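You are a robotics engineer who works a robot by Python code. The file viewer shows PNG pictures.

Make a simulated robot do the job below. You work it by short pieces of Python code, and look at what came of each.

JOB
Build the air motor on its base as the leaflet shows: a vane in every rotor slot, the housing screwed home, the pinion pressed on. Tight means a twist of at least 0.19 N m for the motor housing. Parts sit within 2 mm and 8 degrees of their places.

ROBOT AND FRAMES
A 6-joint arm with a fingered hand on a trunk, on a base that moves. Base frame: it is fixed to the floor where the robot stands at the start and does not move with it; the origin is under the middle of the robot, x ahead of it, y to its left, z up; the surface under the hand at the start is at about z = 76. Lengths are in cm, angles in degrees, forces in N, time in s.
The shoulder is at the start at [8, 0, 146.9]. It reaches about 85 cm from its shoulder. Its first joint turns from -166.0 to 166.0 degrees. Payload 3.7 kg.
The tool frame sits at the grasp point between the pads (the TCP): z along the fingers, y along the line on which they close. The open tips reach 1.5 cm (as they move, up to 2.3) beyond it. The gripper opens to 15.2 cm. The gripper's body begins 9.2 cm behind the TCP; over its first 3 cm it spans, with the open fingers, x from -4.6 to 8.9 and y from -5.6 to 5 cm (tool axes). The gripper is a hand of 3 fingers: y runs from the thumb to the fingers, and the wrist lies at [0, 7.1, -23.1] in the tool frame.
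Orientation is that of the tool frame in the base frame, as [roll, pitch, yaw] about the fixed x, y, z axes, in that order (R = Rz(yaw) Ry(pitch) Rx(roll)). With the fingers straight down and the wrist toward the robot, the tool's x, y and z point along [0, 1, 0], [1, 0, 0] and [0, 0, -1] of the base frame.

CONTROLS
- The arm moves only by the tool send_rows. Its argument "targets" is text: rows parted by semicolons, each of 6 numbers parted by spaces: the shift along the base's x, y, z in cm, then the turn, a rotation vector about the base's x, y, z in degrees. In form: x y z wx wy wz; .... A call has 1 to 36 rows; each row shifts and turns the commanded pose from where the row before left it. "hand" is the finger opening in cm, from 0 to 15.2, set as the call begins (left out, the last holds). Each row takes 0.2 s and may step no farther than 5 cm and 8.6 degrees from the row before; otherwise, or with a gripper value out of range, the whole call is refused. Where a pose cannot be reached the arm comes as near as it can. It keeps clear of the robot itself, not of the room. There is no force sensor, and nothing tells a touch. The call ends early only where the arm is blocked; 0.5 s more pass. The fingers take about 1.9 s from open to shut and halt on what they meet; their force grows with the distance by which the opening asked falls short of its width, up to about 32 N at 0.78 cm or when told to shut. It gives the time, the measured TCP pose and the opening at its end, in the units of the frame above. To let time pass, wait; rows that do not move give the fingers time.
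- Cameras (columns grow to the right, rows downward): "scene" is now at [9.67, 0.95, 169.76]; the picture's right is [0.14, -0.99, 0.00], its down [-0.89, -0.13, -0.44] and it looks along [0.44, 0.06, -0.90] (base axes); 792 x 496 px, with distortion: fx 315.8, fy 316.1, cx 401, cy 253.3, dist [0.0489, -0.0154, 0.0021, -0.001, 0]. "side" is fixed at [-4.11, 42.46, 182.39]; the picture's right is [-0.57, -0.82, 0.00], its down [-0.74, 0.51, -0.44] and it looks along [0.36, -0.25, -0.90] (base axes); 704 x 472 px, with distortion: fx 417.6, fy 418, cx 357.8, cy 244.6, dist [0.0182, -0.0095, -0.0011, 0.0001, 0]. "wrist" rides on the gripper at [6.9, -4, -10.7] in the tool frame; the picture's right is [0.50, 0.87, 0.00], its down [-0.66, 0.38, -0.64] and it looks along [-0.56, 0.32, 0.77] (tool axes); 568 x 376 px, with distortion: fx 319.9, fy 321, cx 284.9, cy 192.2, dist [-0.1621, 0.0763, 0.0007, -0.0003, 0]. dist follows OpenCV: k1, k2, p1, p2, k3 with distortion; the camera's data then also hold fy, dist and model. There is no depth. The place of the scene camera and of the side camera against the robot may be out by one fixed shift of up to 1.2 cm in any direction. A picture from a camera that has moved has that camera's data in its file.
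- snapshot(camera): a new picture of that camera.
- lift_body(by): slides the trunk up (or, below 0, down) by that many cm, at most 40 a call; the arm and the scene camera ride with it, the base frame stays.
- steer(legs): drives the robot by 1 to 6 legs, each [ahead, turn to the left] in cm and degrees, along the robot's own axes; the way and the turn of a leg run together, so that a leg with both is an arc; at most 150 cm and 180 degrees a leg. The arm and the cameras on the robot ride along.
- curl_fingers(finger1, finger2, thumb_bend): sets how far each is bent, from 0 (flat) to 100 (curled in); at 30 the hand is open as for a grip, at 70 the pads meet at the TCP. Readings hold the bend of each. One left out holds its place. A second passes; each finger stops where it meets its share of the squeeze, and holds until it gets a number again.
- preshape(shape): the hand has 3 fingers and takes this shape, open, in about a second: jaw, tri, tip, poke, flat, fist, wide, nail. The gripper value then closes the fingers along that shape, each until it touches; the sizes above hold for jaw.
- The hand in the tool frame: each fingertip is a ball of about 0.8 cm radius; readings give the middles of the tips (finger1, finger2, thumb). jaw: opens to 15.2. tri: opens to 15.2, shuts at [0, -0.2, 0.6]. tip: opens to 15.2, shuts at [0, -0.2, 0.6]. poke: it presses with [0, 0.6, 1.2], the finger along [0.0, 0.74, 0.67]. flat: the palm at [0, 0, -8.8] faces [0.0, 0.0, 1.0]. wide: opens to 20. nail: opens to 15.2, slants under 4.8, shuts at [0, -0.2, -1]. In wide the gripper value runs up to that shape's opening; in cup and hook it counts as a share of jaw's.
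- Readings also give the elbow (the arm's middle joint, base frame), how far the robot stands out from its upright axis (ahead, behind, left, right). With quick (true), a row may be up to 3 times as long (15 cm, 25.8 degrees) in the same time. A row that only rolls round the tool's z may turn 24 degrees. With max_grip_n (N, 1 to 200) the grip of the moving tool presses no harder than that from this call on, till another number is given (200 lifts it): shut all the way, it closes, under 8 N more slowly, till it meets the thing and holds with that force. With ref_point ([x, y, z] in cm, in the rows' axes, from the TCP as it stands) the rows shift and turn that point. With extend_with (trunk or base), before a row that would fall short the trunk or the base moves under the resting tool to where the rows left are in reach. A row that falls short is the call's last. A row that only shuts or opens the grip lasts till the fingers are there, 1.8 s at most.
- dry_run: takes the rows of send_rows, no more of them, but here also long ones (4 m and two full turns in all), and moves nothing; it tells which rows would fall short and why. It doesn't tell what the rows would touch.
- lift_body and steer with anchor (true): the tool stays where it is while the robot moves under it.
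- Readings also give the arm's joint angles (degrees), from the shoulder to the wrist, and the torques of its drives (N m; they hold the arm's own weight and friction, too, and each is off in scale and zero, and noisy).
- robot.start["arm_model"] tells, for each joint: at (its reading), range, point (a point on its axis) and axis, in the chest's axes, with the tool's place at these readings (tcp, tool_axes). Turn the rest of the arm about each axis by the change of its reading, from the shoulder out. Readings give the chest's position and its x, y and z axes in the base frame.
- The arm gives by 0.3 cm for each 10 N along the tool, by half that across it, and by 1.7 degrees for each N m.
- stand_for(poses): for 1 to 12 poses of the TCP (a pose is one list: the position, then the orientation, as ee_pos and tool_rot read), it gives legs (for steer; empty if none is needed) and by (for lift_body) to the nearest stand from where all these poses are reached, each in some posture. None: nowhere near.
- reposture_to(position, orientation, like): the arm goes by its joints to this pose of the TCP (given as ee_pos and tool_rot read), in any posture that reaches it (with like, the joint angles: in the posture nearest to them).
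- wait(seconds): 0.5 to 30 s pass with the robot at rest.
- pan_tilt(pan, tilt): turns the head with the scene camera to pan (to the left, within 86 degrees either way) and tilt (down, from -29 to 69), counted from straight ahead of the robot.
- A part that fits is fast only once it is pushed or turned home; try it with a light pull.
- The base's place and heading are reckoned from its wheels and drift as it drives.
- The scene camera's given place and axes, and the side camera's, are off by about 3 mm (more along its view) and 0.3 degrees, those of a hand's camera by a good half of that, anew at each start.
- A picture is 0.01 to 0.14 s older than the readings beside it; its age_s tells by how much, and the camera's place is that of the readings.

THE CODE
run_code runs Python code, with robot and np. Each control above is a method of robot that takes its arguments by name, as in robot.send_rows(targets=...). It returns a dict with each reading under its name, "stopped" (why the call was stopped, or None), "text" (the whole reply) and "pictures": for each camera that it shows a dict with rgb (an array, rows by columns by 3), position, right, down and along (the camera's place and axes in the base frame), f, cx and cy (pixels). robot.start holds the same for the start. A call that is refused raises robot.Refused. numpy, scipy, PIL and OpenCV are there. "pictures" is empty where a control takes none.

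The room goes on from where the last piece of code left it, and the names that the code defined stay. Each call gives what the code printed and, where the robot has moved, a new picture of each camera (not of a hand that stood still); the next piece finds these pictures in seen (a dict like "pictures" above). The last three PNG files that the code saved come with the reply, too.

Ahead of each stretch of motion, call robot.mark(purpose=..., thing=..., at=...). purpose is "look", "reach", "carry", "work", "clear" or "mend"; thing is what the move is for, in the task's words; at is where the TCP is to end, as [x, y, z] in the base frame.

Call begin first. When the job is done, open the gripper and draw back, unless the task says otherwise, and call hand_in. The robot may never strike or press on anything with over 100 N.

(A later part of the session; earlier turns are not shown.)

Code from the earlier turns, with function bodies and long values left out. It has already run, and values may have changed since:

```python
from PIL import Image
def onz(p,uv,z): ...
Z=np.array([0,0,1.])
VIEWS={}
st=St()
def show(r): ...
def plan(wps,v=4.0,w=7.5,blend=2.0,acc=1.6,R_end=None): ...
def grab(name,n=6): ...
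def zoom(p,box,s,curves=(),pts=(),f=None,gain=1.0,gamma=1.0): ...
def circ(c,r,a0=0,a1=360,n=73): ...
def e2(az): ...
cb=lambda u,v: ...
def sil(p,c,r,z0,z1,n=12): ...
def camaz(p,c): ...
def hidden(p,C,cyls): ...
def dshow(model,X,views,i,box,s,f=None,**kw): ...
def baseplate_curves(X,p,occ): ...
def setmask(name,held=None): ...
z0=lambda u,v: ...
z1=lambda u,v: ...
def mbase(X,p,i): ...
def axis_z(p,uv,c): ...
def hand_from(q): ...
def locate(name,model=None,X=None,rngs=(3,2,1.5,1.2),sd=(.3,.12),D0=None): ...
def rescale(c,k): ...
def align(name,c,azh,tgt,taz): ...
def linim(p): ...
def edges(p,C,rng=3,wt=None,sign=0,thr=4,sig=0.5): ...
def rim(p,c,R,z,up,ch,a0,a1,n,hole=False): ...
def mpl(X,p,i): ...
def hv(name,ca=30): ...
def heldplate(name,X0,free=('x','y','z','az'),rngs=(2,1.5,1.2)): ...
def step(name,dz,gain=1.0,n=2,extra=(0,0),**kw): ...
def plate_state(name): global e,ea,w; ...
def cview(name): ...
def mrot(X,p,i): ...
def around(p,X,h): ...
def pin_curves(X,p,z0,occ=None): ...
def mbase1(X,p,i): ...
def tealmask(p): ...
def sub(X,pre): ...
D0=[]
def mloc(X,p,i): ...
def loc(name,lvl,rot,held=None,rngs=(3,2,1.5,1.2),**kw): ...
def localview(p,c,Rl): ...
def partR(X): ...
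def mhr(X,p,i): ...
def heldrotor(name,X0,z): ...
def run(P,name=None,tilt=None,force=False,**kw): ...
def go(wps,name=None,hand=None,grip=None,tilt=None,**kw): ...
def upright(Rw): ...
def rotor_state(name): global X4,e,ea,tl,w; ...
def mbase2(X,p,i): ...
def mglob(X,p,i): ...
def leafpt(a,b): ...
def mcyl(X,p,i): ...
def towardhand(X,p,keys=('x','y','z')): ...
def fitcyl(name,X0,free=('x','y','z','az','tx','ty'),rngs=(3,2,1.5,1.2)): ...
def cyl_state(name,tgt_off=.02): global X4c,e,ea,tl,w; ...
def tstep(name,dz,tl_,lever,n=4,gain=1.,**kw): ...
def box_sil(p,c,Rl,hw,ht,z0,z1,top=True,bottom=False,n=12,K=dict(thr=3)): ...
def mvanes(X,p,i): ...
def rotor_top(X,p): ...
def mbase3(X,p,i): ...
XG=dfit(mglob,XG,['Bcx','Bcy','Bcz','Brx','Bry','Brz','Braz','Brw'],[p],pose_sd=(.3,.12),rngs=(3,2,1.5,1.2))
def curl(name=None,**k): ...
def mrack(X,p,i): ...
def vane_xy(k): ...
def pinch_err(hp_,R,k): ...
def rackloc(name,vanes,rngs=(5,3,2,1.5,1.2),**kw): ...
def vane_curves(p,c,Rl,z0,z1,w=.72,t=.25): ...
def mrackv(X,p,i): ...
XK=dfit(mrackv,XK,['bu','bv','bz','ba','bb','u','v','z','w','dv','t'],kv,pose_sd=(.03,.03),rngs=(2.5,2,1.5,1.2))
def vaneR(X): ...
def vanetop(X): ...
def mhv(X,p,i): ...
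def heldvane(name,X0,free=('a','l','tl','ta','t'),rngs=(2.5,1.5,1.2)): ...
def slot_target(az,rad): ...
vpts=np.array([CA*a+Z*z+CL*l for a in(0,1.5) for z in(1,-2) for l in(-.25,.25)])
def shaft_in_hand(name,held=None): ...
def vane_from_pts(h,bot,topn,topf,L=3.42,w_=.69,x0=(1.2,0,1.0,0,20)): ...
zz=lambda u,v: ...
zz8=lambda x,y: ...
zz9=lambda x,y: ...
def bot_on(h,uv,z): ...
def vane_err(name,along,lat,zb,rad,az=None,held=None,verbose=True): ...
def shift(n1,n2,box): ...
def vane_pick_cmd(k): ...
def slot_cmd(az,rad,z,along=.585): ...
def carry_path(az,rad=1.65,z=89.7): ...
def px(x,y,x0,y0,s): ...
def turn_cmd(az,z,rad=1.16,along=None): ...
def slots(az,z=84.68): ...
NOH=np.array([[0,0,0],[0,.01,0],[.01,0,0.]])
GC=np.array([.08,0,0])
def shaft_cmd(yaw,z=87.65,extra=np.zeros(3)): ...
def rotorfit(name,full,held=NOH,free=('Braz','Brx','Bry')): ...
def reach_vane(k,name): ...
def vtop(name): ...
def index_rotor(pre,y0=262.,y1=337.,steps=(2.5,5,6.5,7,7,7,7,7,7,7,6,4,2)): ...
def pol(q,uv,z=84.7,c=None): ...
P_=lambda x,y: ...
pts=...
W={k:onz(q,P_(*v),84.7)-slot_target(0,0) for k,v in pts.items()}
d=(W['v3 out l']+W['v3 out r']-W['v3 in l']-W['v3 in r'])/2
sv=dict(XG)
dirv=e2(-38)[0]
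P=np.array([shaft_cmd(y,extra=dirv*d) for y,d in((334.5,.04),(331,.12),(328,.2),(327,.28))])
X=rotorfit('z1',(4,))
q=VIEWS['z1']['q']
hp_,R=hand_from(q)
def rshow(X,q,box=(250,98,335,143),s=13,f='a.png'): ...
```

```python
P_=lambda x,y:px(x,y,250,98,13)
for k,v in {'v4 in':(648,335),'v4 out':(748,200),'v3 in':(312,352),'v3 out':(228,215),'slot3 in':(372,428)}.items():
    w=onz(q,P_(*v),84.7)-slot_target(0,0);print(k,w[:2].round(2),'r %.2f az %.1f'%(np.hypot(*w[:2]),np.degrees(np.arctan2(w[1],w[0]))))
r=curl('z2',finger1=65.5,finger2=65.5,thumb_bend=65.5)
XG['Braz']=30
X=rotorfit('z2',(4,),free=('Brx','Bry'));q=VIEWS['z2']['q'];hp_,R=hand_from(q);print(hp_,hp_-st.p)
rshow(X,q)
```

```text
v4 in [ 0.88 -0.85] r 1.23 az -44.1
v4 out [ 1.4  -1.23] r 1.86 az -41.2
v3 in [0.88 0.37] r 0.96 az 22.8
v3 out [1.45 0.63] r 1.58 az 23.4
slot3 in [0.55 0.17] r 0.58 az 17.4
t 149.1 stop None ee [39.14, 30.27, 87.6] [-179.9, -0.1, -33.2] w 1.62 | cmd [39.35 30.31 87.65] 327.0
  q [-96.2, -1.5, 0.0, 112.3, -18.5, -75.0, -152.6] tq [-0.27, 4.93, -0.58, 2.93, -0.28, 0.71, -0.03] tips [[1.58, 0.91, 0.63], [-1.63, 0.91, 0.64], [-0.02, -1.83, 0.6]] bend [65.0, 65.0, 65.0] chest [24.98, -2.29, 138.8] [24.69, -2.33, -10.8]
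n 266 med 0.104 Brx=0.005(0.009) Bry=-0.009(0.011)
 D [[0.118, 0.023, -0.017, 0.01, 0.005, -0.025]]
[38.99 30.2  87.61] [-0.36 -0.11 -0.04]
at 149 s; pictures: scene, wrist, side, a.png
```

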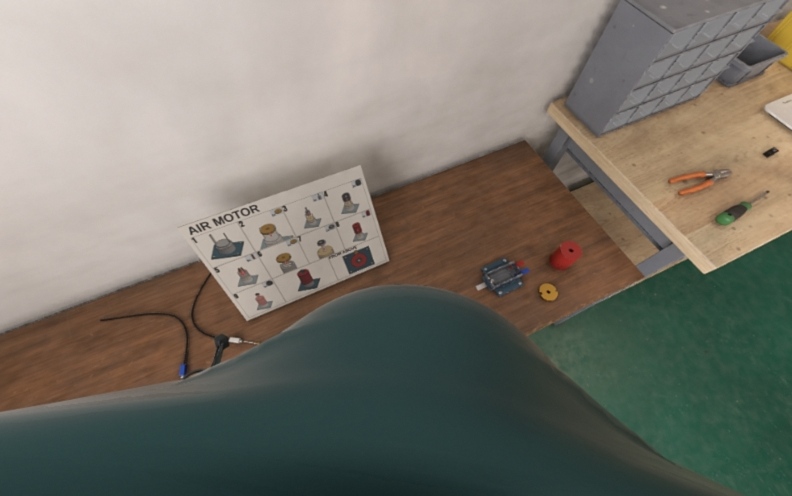

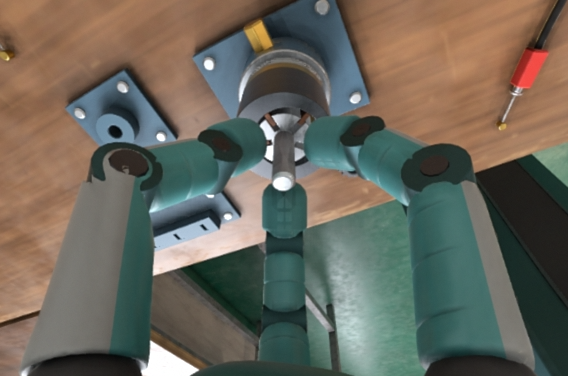

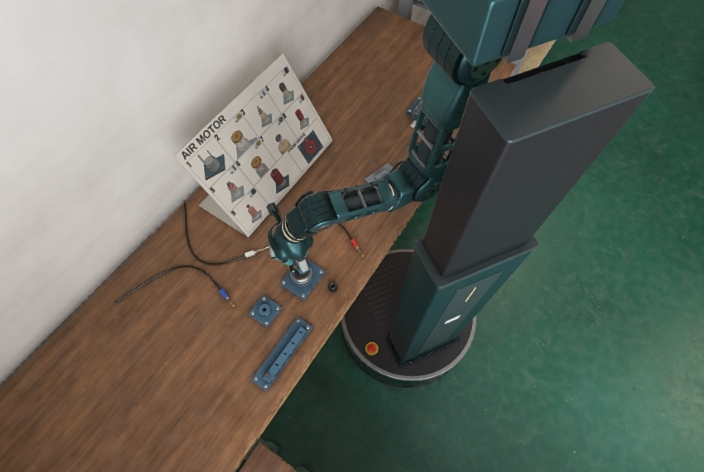

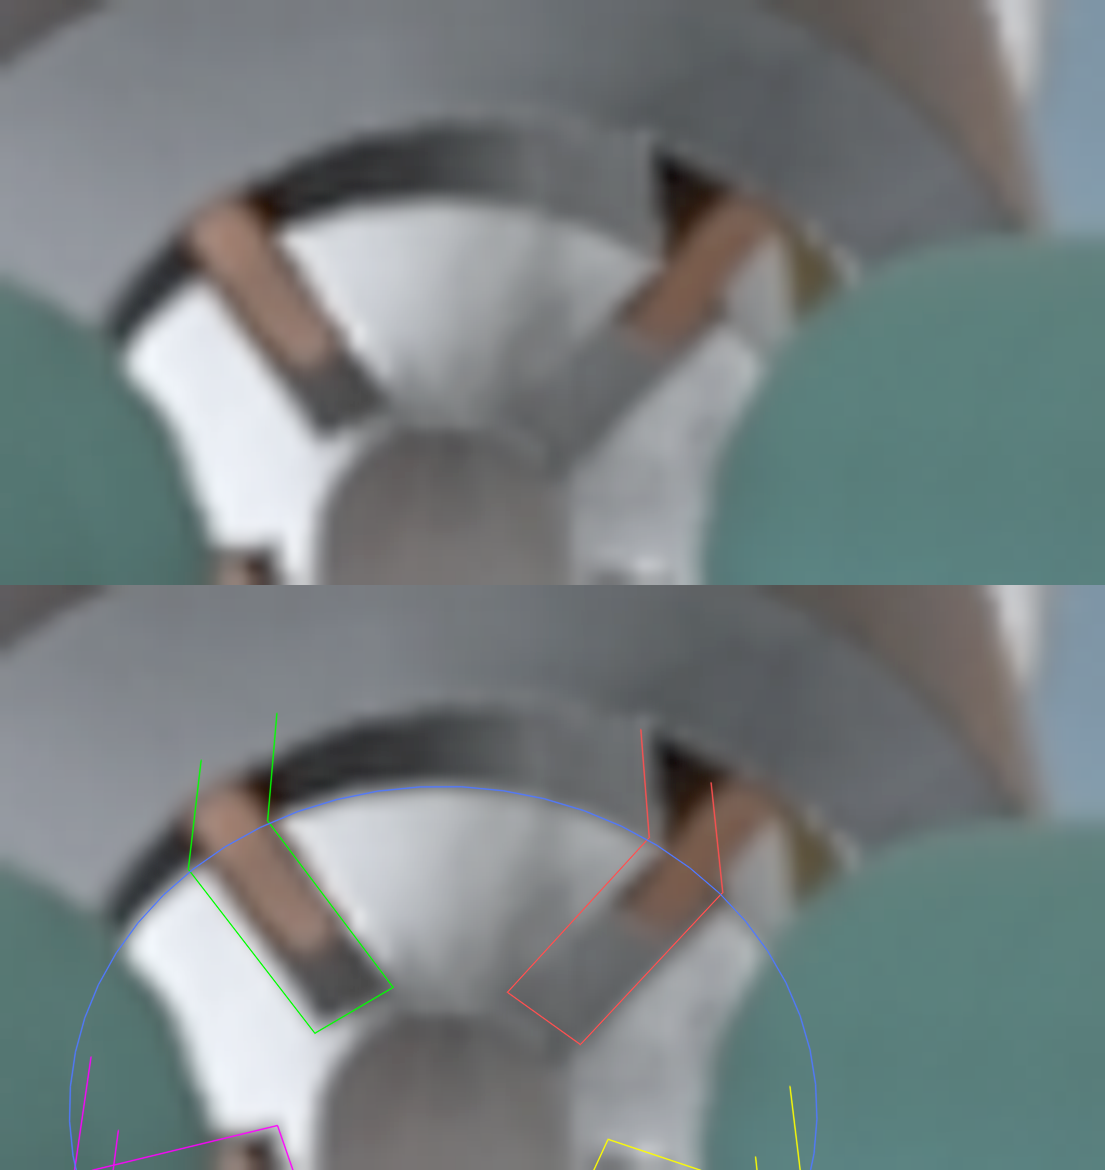

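```python
XG['Brx']=0.;XG['Bry']=0.
P=np.array([shaft_cmd(y,extra=e2(-42)[0]*0.1) for y in(322,314,305.5,297,288.5,280,272,265,262)])
r=run(P,'z3')
hp_,R,s=shaft_in_hand('z3',held=NOH);print(s,(hp_+R@GC-slot_target(0,0))[:2])
if np.linalg.norm(s[:2]-GC[:2])<.3:
    curl('z4',finger1=69,finger2=69,thumb_bend=69)
    hp_,R,s=shaft_in_hand('z4',held=NOH);print(s,(hp_+R@GC-slot_target(0,0))[:2])
    P=np.array([shaft_cmd(y,extra=e2(-42+(y-262))[0]*d) for y,d in((262,.28),(265,.3),(270,.3),(276,.3),(282,.3),(287,.3))])
    r=run(P,'z5');grab('z5',14)
    XG['Braz']=30+23
    X=rotorfit('z5',(4,),free=('Brx','Bry'));q=VIEWS['z5']['q'];hp_,R=hand_from(q);print((hp_+R@GC-slot_target(0,0))[:2])
    rshow(X,q,box=(240,98,325,143))
```

```text
rows 9 min margin 5.3 at 8 end q [-101.85    9.64    0.     98.82  -42.41 -109.65  -95.61]
t 151.4 stop None ee [39.14, 30.23, 87.64] [179.8, -0.2, -98.3] w 1.62 | cmd [39.32 30.29 87.65] 262.0
  q [-102.1, 9.8, 0.0, 98.4, -42.2, -110.0, -95.1] tq [-0.1, 6.47, -0.52, 2.75, -0.51, 0.23, 0.01] tips [[1.58, 0.91, 0.63], [-1.63, 0.91, 0.64], [-0.06, -1.67, 0.6]] bend [65.0, 65.0, 65.0] chest [24.98, -2.28, 138.8] [24.69, -2.33, -10.8]
n 245 med 0.184 
 D [[-0.003, -0.044, 0.09, 0.203, -0.171, -0.057]]
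 hand [38.916, 30.27, 87.652] [ -0.05  -0.02 -98.35] minus cmd [-0.403, -0.024, 0.002] dyaw -0.35
 shaft top in hand: along -0.004 lat 0.020 z 0.428
[-0.01  0.02  0.43] [-0.03 -0.09]
t 152.7 stop None ee [39.15, 30.27, 87.66] [179.8, 0.0, -98.0] w 0.44 | cmd [39.32 30.29 87.65] 262.0
  q [-102.1, 9.7, 0.0, 98.7, -42.2, -109.8, -95.2] tq [-0.42, 6.41, -0.47, 2.46, -0.47, 0.23, 0.01] tips [[0.99, 0.62, 0.68], [-0.98, 0.61, 0.69], [0.03, -1.07, 0.57]] bend [68.0, 68.0, 68.0] chest [24.98, -2.29, 138.8] [24.69, -2.33, -10.8]
n 172 med 0.159 
 D [[-0.061, -0.023, -0.106, 0.047, -0.079, -0.118]]
 hand [38.969, 30.31, 87.66] [ -0.18   0.19 -98.11] minus cmd [-0.35, 0.016, 0.01] dyaw -0.11
 shaft top in hand: along 0.012 lat -0.044 z 0.420
[ 0.03 -0.03  0.42] [ 0.02 -0.05]
rows 6 min margin 5.4 at 0 end q [-101.18    4.67    0.    105.28  -38.14  -94.95 -115.43]
t 154.3 stop None ee [39.23, 30.37, 87.7] [179.7, 0.1, -73.2] w 0.44 | cmd [39.5  30.31 87.65] 287.0
  q [-101.4, 4.6, 0.0, 105.4, -37.9, -95.3, -115.0] tq [0.23, 5.89, -0.45, 3.0, -0.64, 0.42, -0.06] tips [[0.99, 0.62, 0.68], [-0.98, 0.61, 0.69], [0.01, -1.1, 0.52]] bend [68.0, 68.0, 68.0] chest [24.96, -2.28, 138.8] [24.69, -2.33, -10.8]
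n 185 med 0.081 Brx=0.075(0.014) Bry=-0.057(0.014)
 D [[0.016, -0.096, -0.024, 0.069, -0.028, -0.002]]
[ 0.19 -0.16]
at 154 s; pictures: scene, wrist, side, a.png
```

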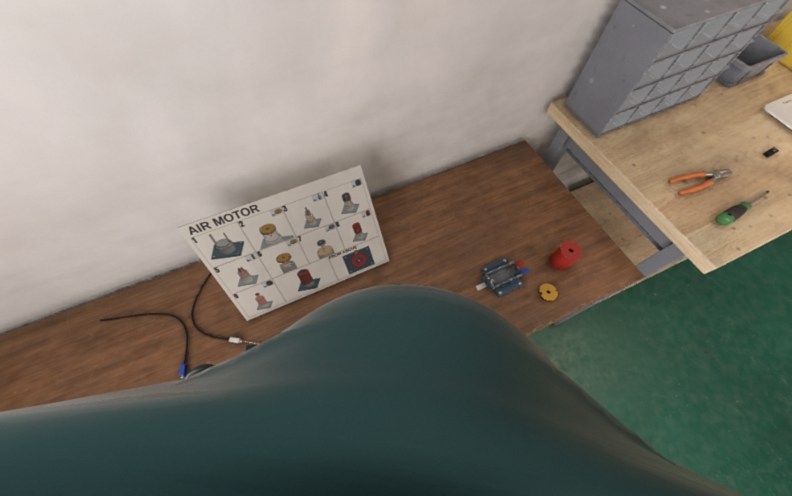

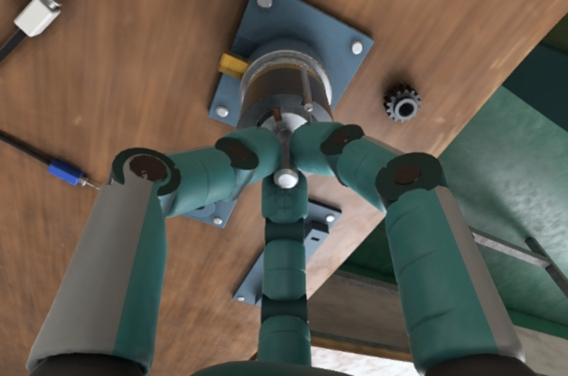

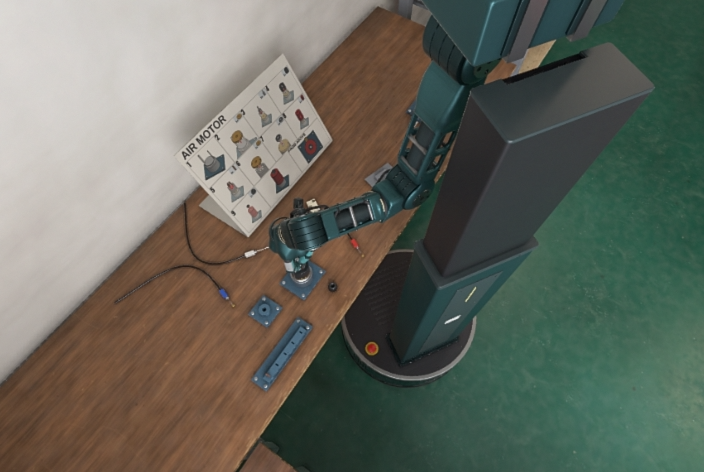

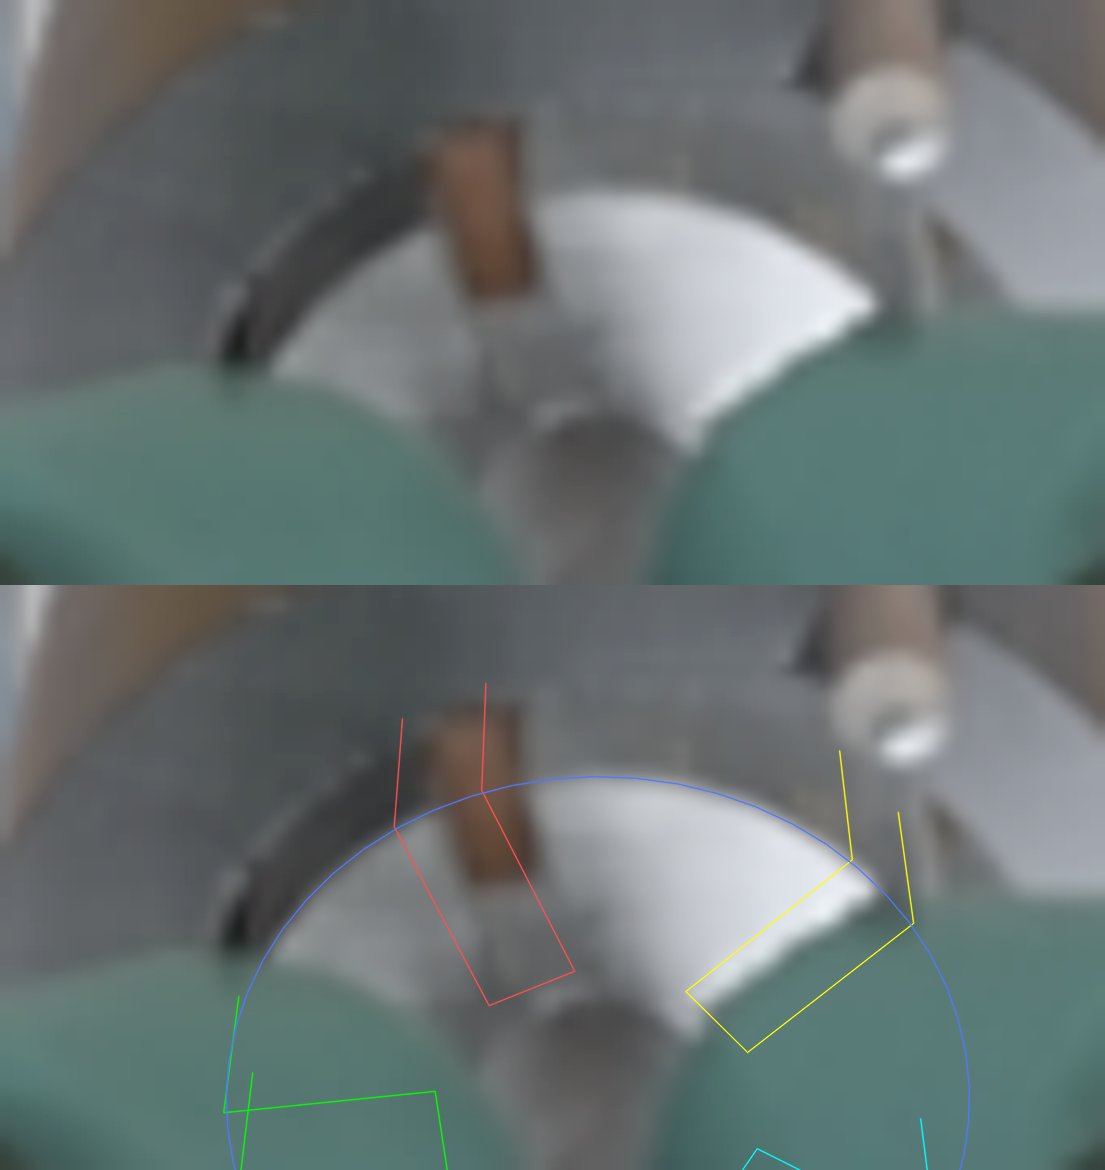

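```python
robot.mark(purpose='work',thing='rotor (turn the next slot round)',at=shaft_cmd(337)[:3].round(1).tolist())
P=np.array([shaft_cmd(y,extra=e2(-26+(y-287))[0]*d) for y,d in((290,.27),(295,.26),(301,.25),(308,.22),(315,.18),(322,.14),(329,.1),(334,.06),(337,.04))])
r=run(P,'z6');grab('z6',14)
XG['Braz']=-26+48+72
X=rotorfit('z6',(4,),free=('Brx','Bry'));q=VIEWS['z6']['q'];hp_,R=hand_from(q);print((hp_+R@GC-slot_target(0,0))[:2])
rshow(X,q,box=(240,98,325,143))
```

```text
rows 9 min margin 7.2 at 8 end q [ -93.58   -2.      0.    113.06  -10.42  -72.38 -164.76]
t 156.3 stop None ee [39.01, 30.28, 87.65] [179.9, -0.2, -23.0] w 0.41 | cmd [39.2  30.44 87.65] 337.0
  q [-94.2, -1.9, 0.0, 112.7, -11.1, -72.5, -164.1] tq [-0.09, 4.23, -0.45, 2.87, -0.16, 0.66, -0.08] tips [[0.99, 0.62, 0.68], [-0.98, 0.61, 0.69], [-0.07, -0.97, 0.48]] bend [68.0, 68.0, 68.0] chest [24.99, -2.33, 138.8] [24.69, -2.33, -10.8]
n 241 med 0.097 Brx=-0.076(0.011) Bry=0.053(0.015)
 D [[-0.067, 0.04, -0.08, -0.061, -0.028, -0.091]]
[-0.    0.05]
at 156 s; pictures: scene, wrist, side, a.png
```

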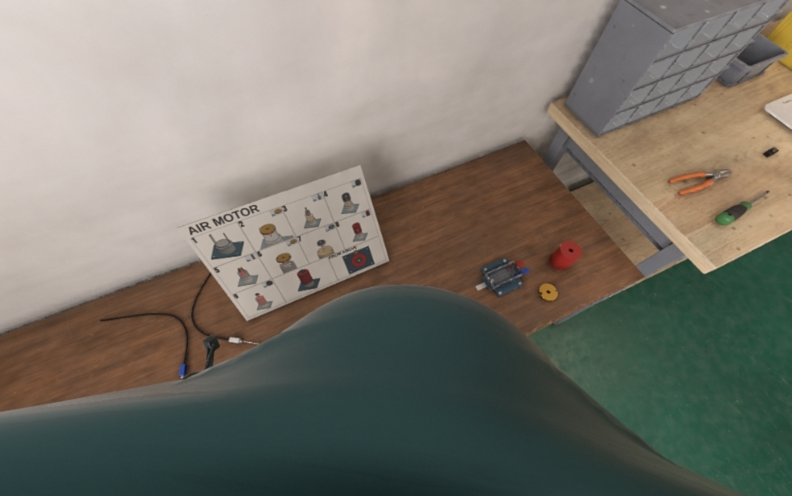

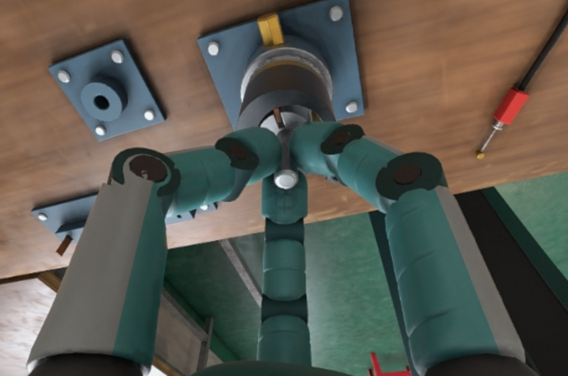

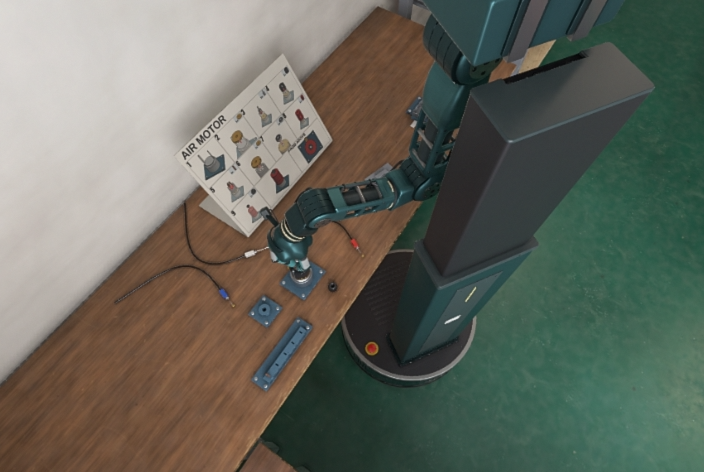

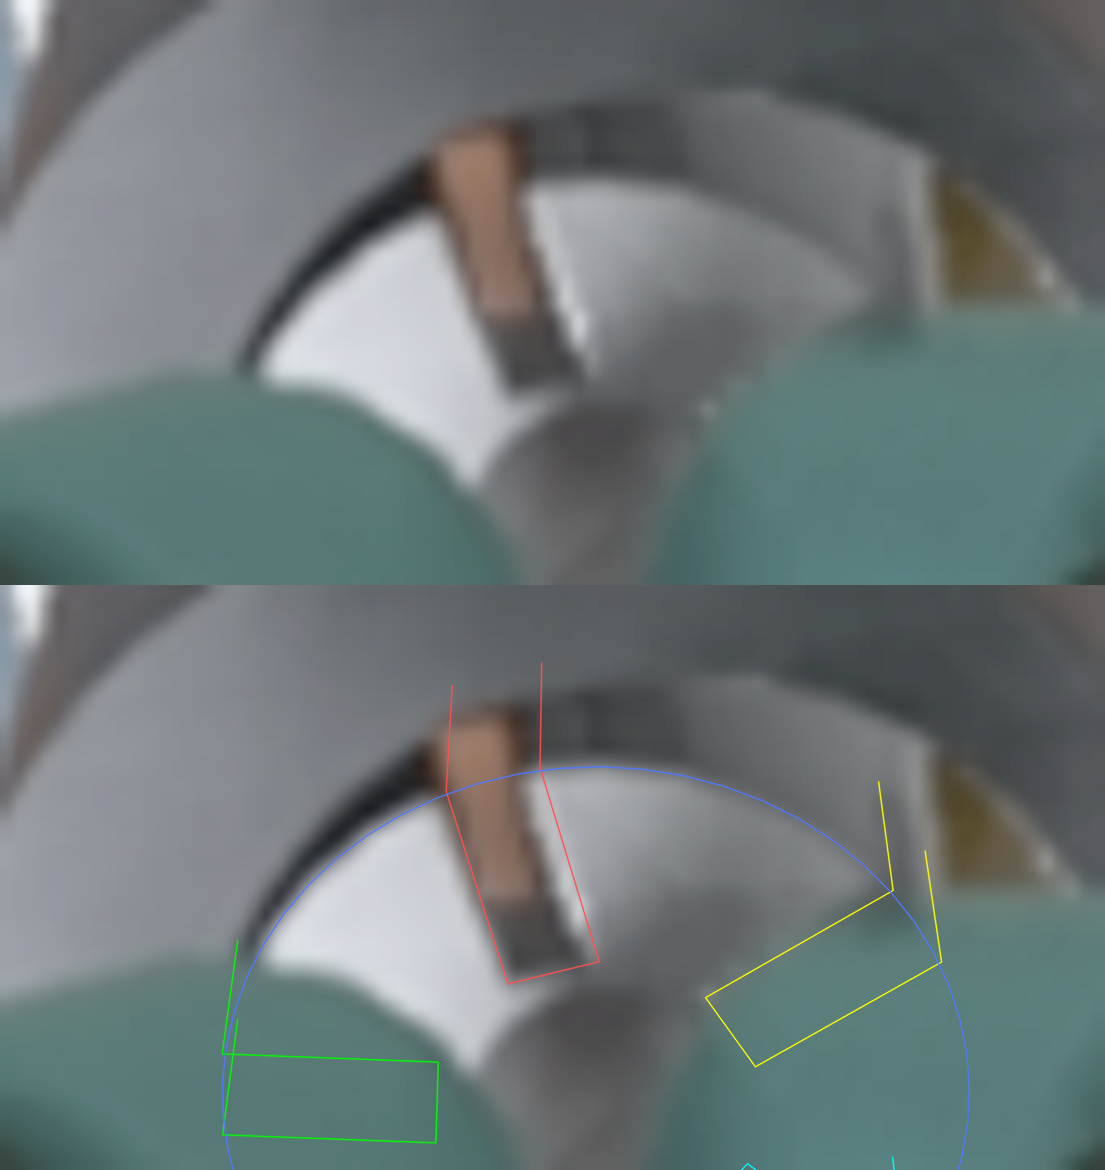

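```python
robot.mark(purpose='clear',thing='rotor shaft',at=[39.1,30.5,91])
r=curl('z7',finger1=66,finger2=50,thumb_bend=66)
XG['Braz']=24;XG['Brx']=-.03;XG['Bry']=.03
X=rotorfit('z7',());q=VIEWS['z7']['q'];rshow(X,q,box=(240,98,335,168),s=9)
XZ7=X
OFFR=np.array([-0.31,-0.10,-0.14]);k=4
t=vane_pick_cmd(k)
robot.mark(purpose='reach',thing='vane 5',at=t.round(1).tolist())
W=[(st.p[0],st.p[1],91.8,st.yaw),(*(t[:2]*.5+st.p[:2]*.5),91,345),(t[0],t[1],87,352.1),(t[0],t[1],t[2]+5,352.1)]
r=run(plan(W,blend=1.6,v=3.8,acc=1.3))
r=robot.lift_body(by=-3);st.r=r;st.p=st.p+[0,0,r['chest position'][2]-138.8];show(r);grab('u1')
hp_,R=rackloc('u1',[4]);e,ea=pinch_err(hp_,R,4)
dshow(mrackv,XK,[VIEWS['u1']],0,(180,30,568,230),2.8,f='b.png');
```

```text
t 157.7 stop None ee [39.0, 30.3, 87.63] [179.8, -0.2, -23.4] w 1.22 | cmd [39.2  30.44 87.65] 337.0
  q [-94.2, -1.9, 0.0, 112.7, -11.1, -72.5, -163.9] tq [-0.22, 5.12, -0.51, 3.12, -0.2, 0.78, -0.04] tips [[1.26, 0.83, 0.66], [-2.64, 1.41, 0.62], [-0.06, -1.64, 0.6]] bend [66.0, 59.0, 65.0] chest [24.97, -2.29, 138.8] [24.69, -2.33, -10.8]
n 280 med 0.088 Braz=25.224(0.557) Brx=-0.063(0.010) Bry=0.045(0.010)
 D [[-0.058, 0.031, -0.085, -0.041, -0.015, -0.093]]
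rows 12 min margin 6.1 at 1 end q [-116.31   36.36    0.     50.25  -19.14  -50.58 -149.4 ]
t 160.6 stop None ee [20.71, 50.24, 85.27] [179.9, -0.2, -8.1] w 1.23 | cmd [20.87 50.41 85.29] 352.1
  q [-116.7, 36.5, 0.0, 50.0, -19.7, -50.8, -148.6] tq [-0.13, 12.43, -0.42, 3.22, -0.23, 0.81, -0.02] tips [[1.24, 0.73, 0.6], [-3.84, 2.3, 0.6], [-0.06, -1.64, 0.6]] bend [66.0, 50.0, 65.0] chest [24.98, -2.28, 138.8] [24.69, -2.33, -10.8]
t 161.5 stop None ee [20.72, 50.19, 82.22] [179.9, -0.1, -8.1] w 1.23 | cmd [20.87 50.41 82.65] 352.1
  q [-116.7, 36.5, 0.0, 49.2, -19.9, -50.1, -148.3] tq [-0.25, 13.21, -0.5, 2.94, -0.36, 0.8, -0.01] tips [[1.24, 0.73, 0.6], [-3.84, 2.3, 0.6], [-0.06, -1.64, 0.6]] bend [66.0, 50.0, 65.0] chest [24.96, -2.29, 136.16] [24.69, -2.33, -10.8]
n 156 med 0.118 
 D [[-0.059, 0.114, 0.037, 0.033, -0.019, 0.016]]
 hand [20.568, 50.16, 82.16] [-0.12 -0.05 -8.21] minus cmd [-0.303, -0.252, -0.495] dyaw -0.31
 vane top in hand: along 0.613 lat 0.143 z -2.205 move [-0.01  0.15 -2.  ] az err 0.21
at 162 s; pictures: scene, wrist, side, a.png, b.png
```

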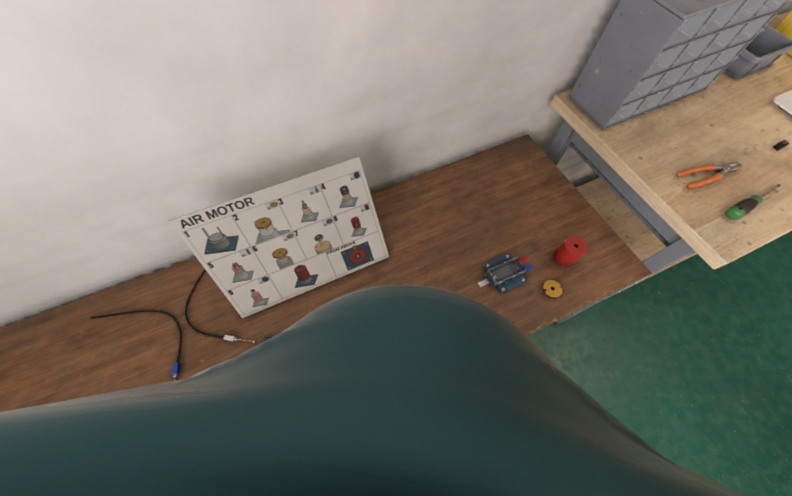

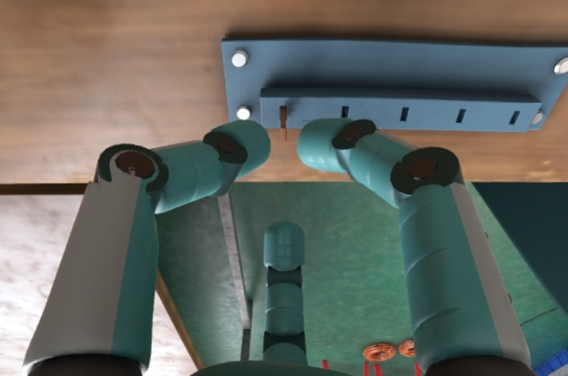

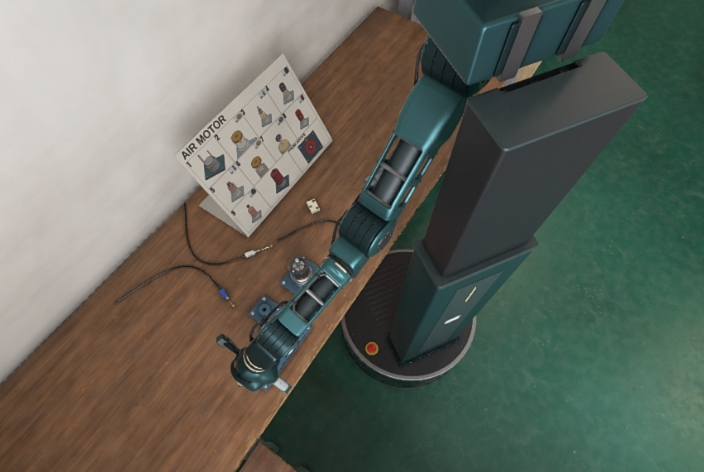

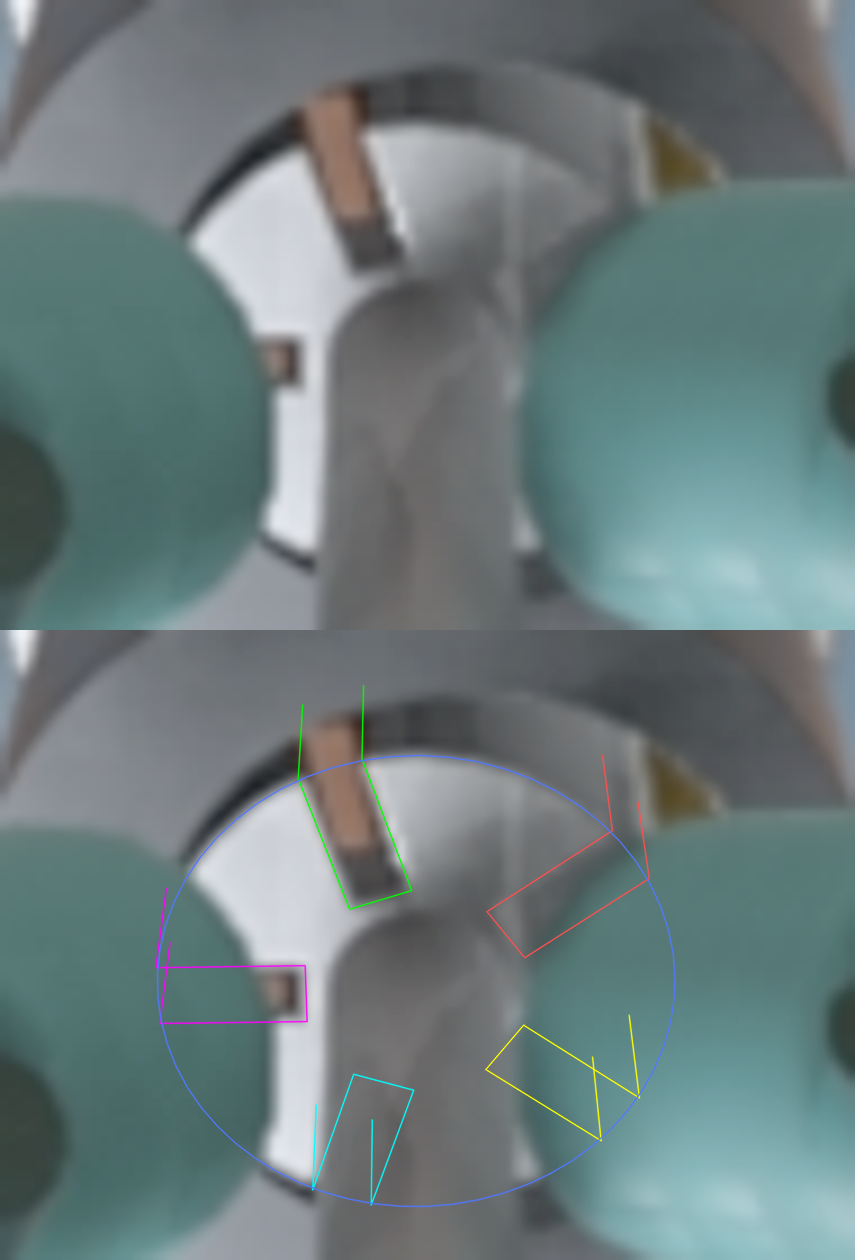

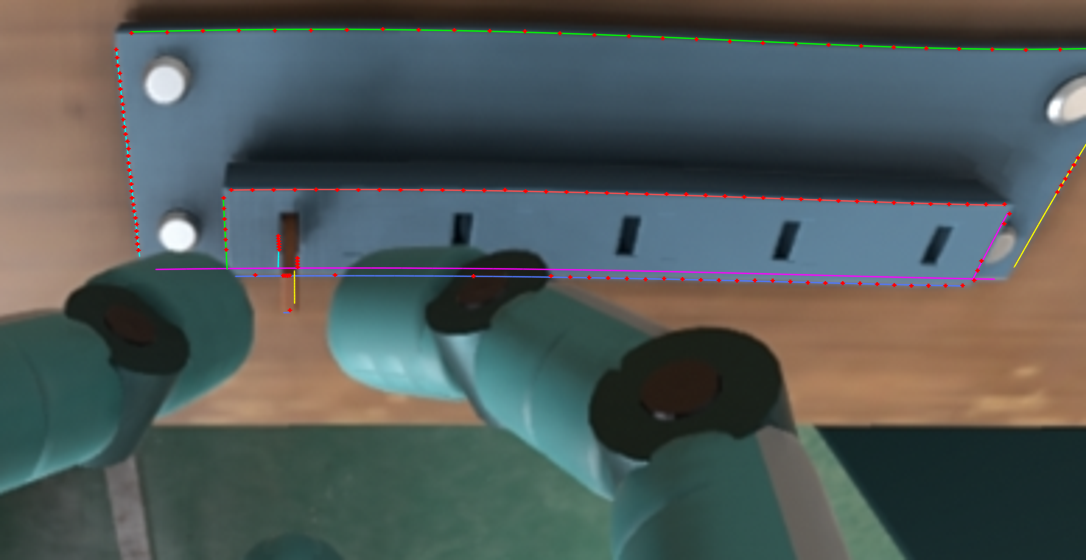

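```python
st.p[2]=82.29
dz=e[2];e=e*[1,1,0]*.8;ea=0
r=step('u2',dz,n=3)
hp_,R=rackloc('u2',[4]);e,ea=pinch_err(hp_,R,4)
if np.abs(e[:2]).max()<.11 and abs(e[2])<.18:
    r=curl('u3',finger1=69.4,thumb_bend=69.4)
    hp_,R=rackloc('u3',[]);e,ea=pinch_err(hp_,R,4)
    Image.fromarray(np.hstack([zoom(hv(n),(255,85,315,200),9,gamma=.7) for n in('y3','u3')])).save('b.png')
    print('thumb',shift('w3','u3',(228,143,258,168)),'f1',shift('w3','u3',(318,133,348,153)))
```

```text
rows 3 min margin 13.3 at 2 end q [-116.27   38.63    0.     40.58  -21.5   -43.61 -145.94]
t 162.6 stop None ee [20.85, 50.33, 80.1] [179.9, -0.1, -8.1] w 1.23 | cmd [20.86 50.54 80.28] 352.1
  q [-116.5, 38.4, 0.0, 41.0, -21.9, -44.1, -145.3] tq [-0.3, 13.43, -0.53, 2.92, -0.35, 0.75, -0.01] tips [[1.24, 0.73, 0.6], [-3.84, 2.3, 0.6], [-0.06, -1.64, 0.6]] bend [66.0, 50.0, 65.0] chest [24.97, -2.3, 136.17] [24.69, -2.33, -10.8]
n 124 med 0.213 
 D [[0.011, -0.015, -0.295, -0.083, -0.06, -0.053]]
 hand [20.631, 50.227, 80.023] [-0.26 -0.   -8.29] minus cmd [-0.234, -0.308, -0.262] dyaw -0.39
 vane top in hand: along 0.528 lat 0.101 z -0.066 move [-0.07  0.09  0.13] az err 0.29
t 163.8 stop None ee [20.85, 50.33, 80.1] [179.9, -0.1, -8.1] w 0.28 | cmd [20.86 50.54 80.28] 352.1
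  q [-116.6, 38.4, 0.0, 41.0, -21.9, -44.1, -145.3] tq [-0.12, 12.99, -0.51, 3.0, -0.26, 0.62, -0.05] tips [[0.85, 0.51, 0.45], [-3.84, 2.3, 0.6], [0.02, -0.98, 0.67]] bend [70.0, 50.0, 70.0] chest [24.96, -2.29, 136.17] [24.69, -2.33, -10.8]
n 115 med 0.147 
 D [[0.03, -0.042, -0.267, -0.012, -0.029, -0.067]]
 hand [20.646, 50.218, 80.049] [-0.17  0.03 -8.29] minus cmd [-0.219, -0.317, -0.236] dyaw -0.39
 vane top in hand: along 0.518 lat 0.115 z -0.093 move [-0.09  0.1   0.11] az err 0.29
thumb (array([ 1.84, -0.1 ]), 0.99) f1 (array([0.98, 0.62]), 0.98)
at 164 s; pictures: scene, wrist, side, b.png
```

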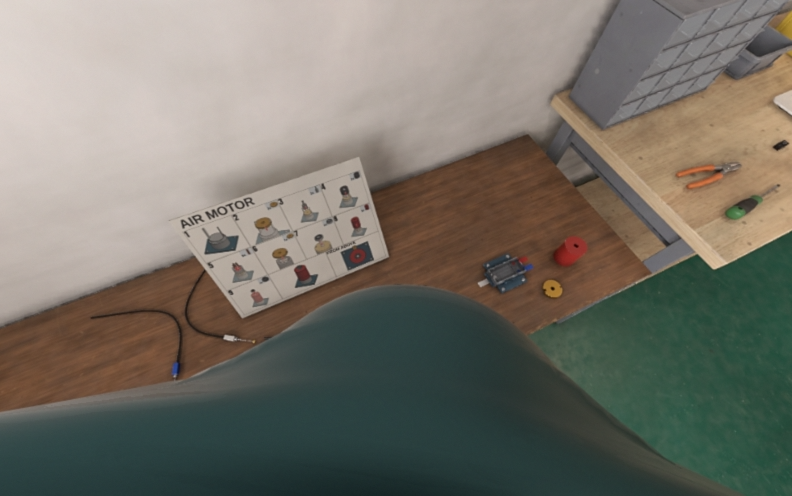

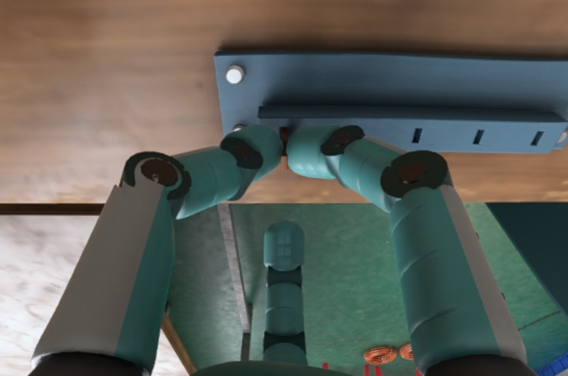

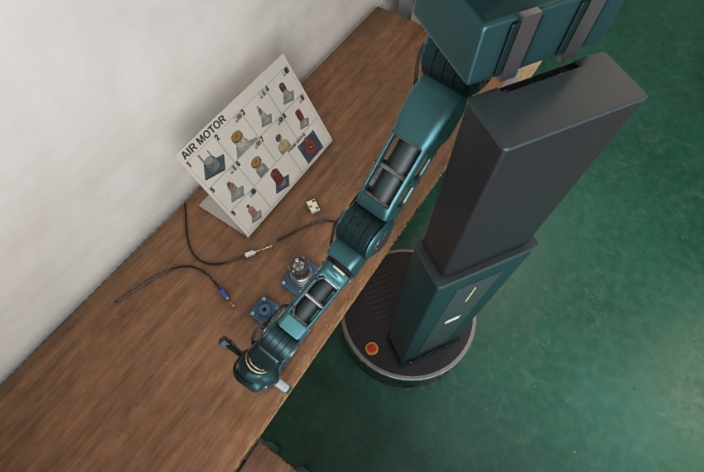

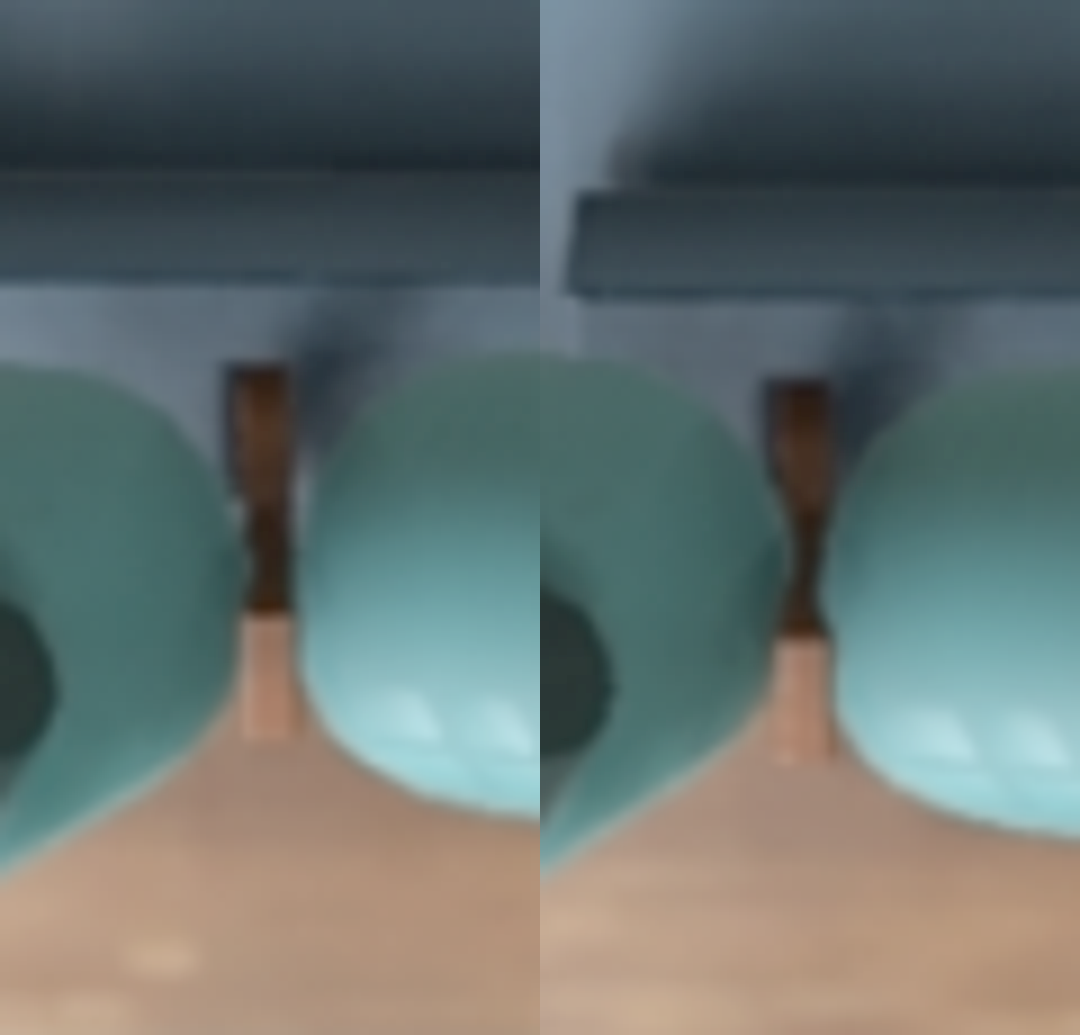

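```python
XG.update({k:XZ7[k] for k in('Braz','Brx','Bry')});az5=XG['Braz']-72
OFFM=np.array([-0.31,-0.02,-0.04])
def carry_path(az,rad=1.65,z=89.7):
    C=slot_cmd(az,rad,z);B=slot_cmd(az,2.3,92.6);A=slot_cmd(az,-3,93.2)
    return [(st.p[0],st.p[1],85.2,st.yaw),(*(st.p[:2]*.55+A[:2]*.45),91,333),(*A,306),(*B,az+330+8),(*C,az+330)]
P=plan(carry_path(az5,z=89.55),blend=1.2,v=3.5,w=8,acc=1.0);print(P.round(1)[-7:])
robot.mark(purpose='carry',thing='vane 5',at=slot_cmd(az5,1.1,87.0).round(1).tolist())
r=run(P,'u4')
hp_,R=loc('u4',3,False,held=vpts)
q=VIEWS['u4']['q']
Image.fromarray(np.hstack([zoom(q,(268,95,302,175),14,gamma=.7),zoom(q,(268,95,302,175),14,slots(az5),gamma=.7)])).save('b.png')
```

```text
[[ 33.6  36.4  92.4 315.6]
 [ 35.9  33.9  93.  308.6]
 [ 38.   31.6  93.  301. ]
 [ 39.8  29.6  92.7 293.2]
 [ 40.2  29.3  91.3 287.7]
 [ 40.   29.5  90.  284.3]
 [ 39.9  29.6  89.6 283.2]]
rows 15 min margin 10.2 at 12 end q [-100.62    6.49    0.    113.37  -40.18 -104.48 -119.47]
t 167.3 stop None ee [39.84, 29.34, 89.56] [179.9, 0.0, -76.6] w 0.28 | cmd [39.91 29.57 89.59] 283.2
  q [-100.8, 6.2, 0.0, 113.8, -40.1, -104.7, -119.6] tq [-0.35, 6.54, -0.36, 2.53, -0.59, 0.29, 0.0] tips [[0.86, 0.45, 0.6], [-3.84, 2.3, 0.6], [0.02, -0.96, 0.61]] bend [69.0, 50.0, 69.0] chest [24.98, -2.34, 136.17] [24.69, -2.33, -10.8]
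n 204 med 0.086 
 D [[-0.024, -0.03, -0.07, 0.085, -0.054, -0.065]]
 hand [39.697, 29.26, 89.557] [ -0.11   0.16 -76.64] minus cmd [-0.213, -0.31, -0.033] dyaw 0.14
at 167 s; pictures: scene, wrist, side, b.png
```

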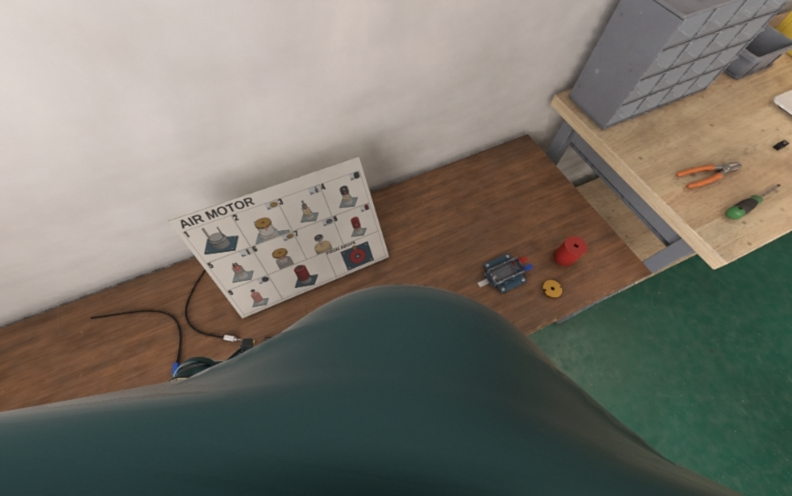

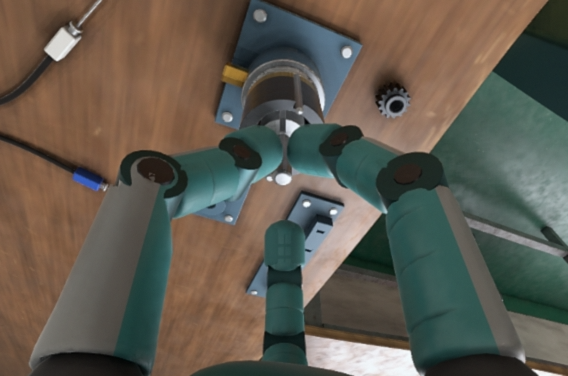

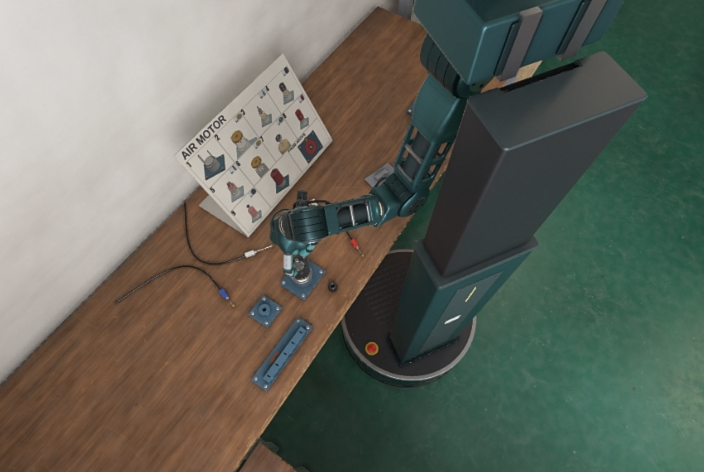

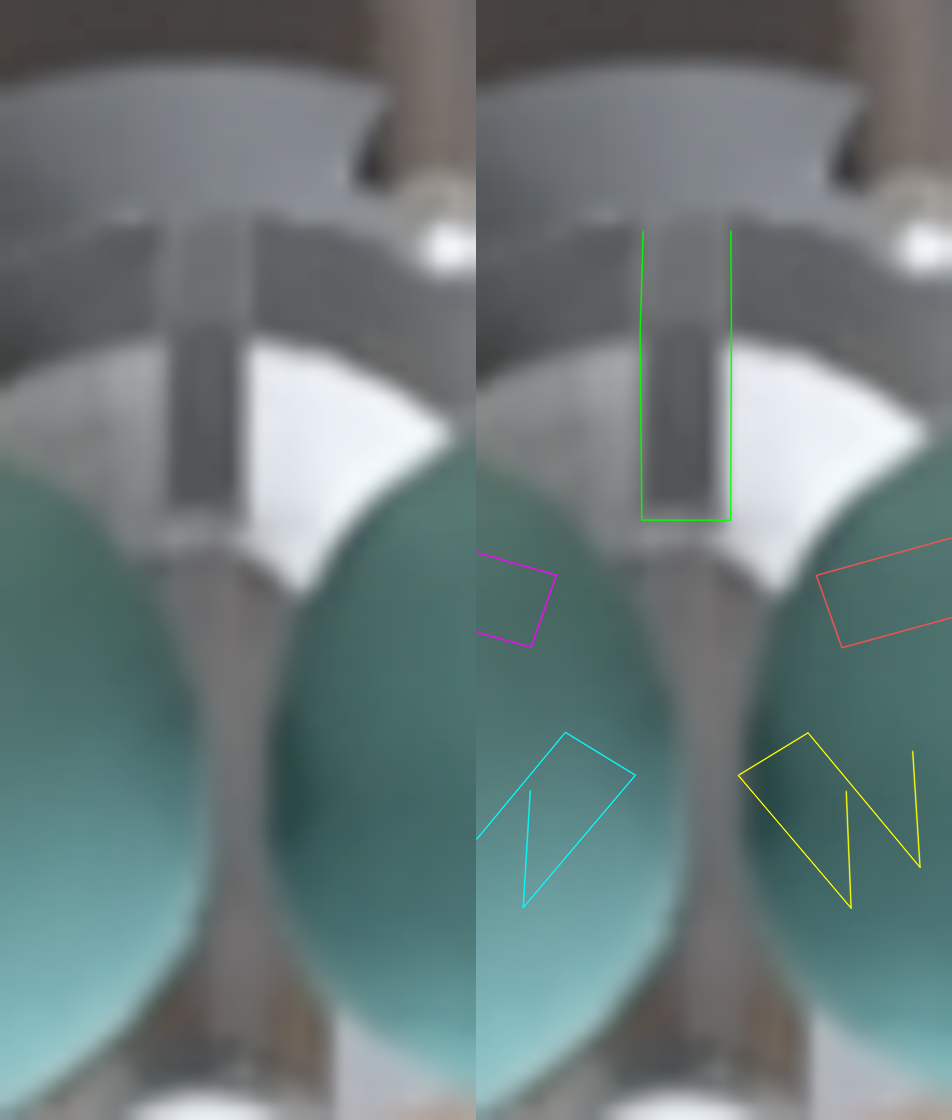

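```python
grab('u4b',12);q=dict(VIEWS['u4']['q']);q['rgb']=VIEWS['u4b']['rgb']
def vbox(k): 
    c=vane_xy(k);return np.array([c+Z*77.67,c+Z*79.955])
zoom(q,(190,180,380,340),6,[vbox(4)],gamma=.7,f='a.png')
ps=[robot.snapshot(camera='side')['pictures']['side'] for i in range(16)]
sd=dict(ps[-1]);sd['rgb']=np.mean([p['rgb'].astype(float) for p in ps],0).round().astype(np.uint8)
Image.fromarray(np.hstack([zoom(p,(230,250,350,400),5,gamma=.75) for p in(D0,sd)])).save('b.png')
zoom(sd,(200,200,500,472),3.5,gamma=.75,f='c.png');
```

```text
Traceback (most recent call last):
  File "code133", line 7, in <module>
    Image.fromarray(np.hstack([zoom(p,(230,250,350,400),5,gamma=.75) for p in(D0,sd)])).save('b.png')
                               ~~~~^^^^^^^^^^^^^^^^^^^^^^^^^^^^^^^^^
  File "code11", line 6, in zoom
    im=Image.fromarray(p['rgb']).crop(box).resize((int((x1-x0)*s),int((y1-y0)*s)),Image.BICUBIC)
                       ~^^^^^^^
TypeError: list indices must be integers or slices, not str
at 167 s; pictures: a.png
```

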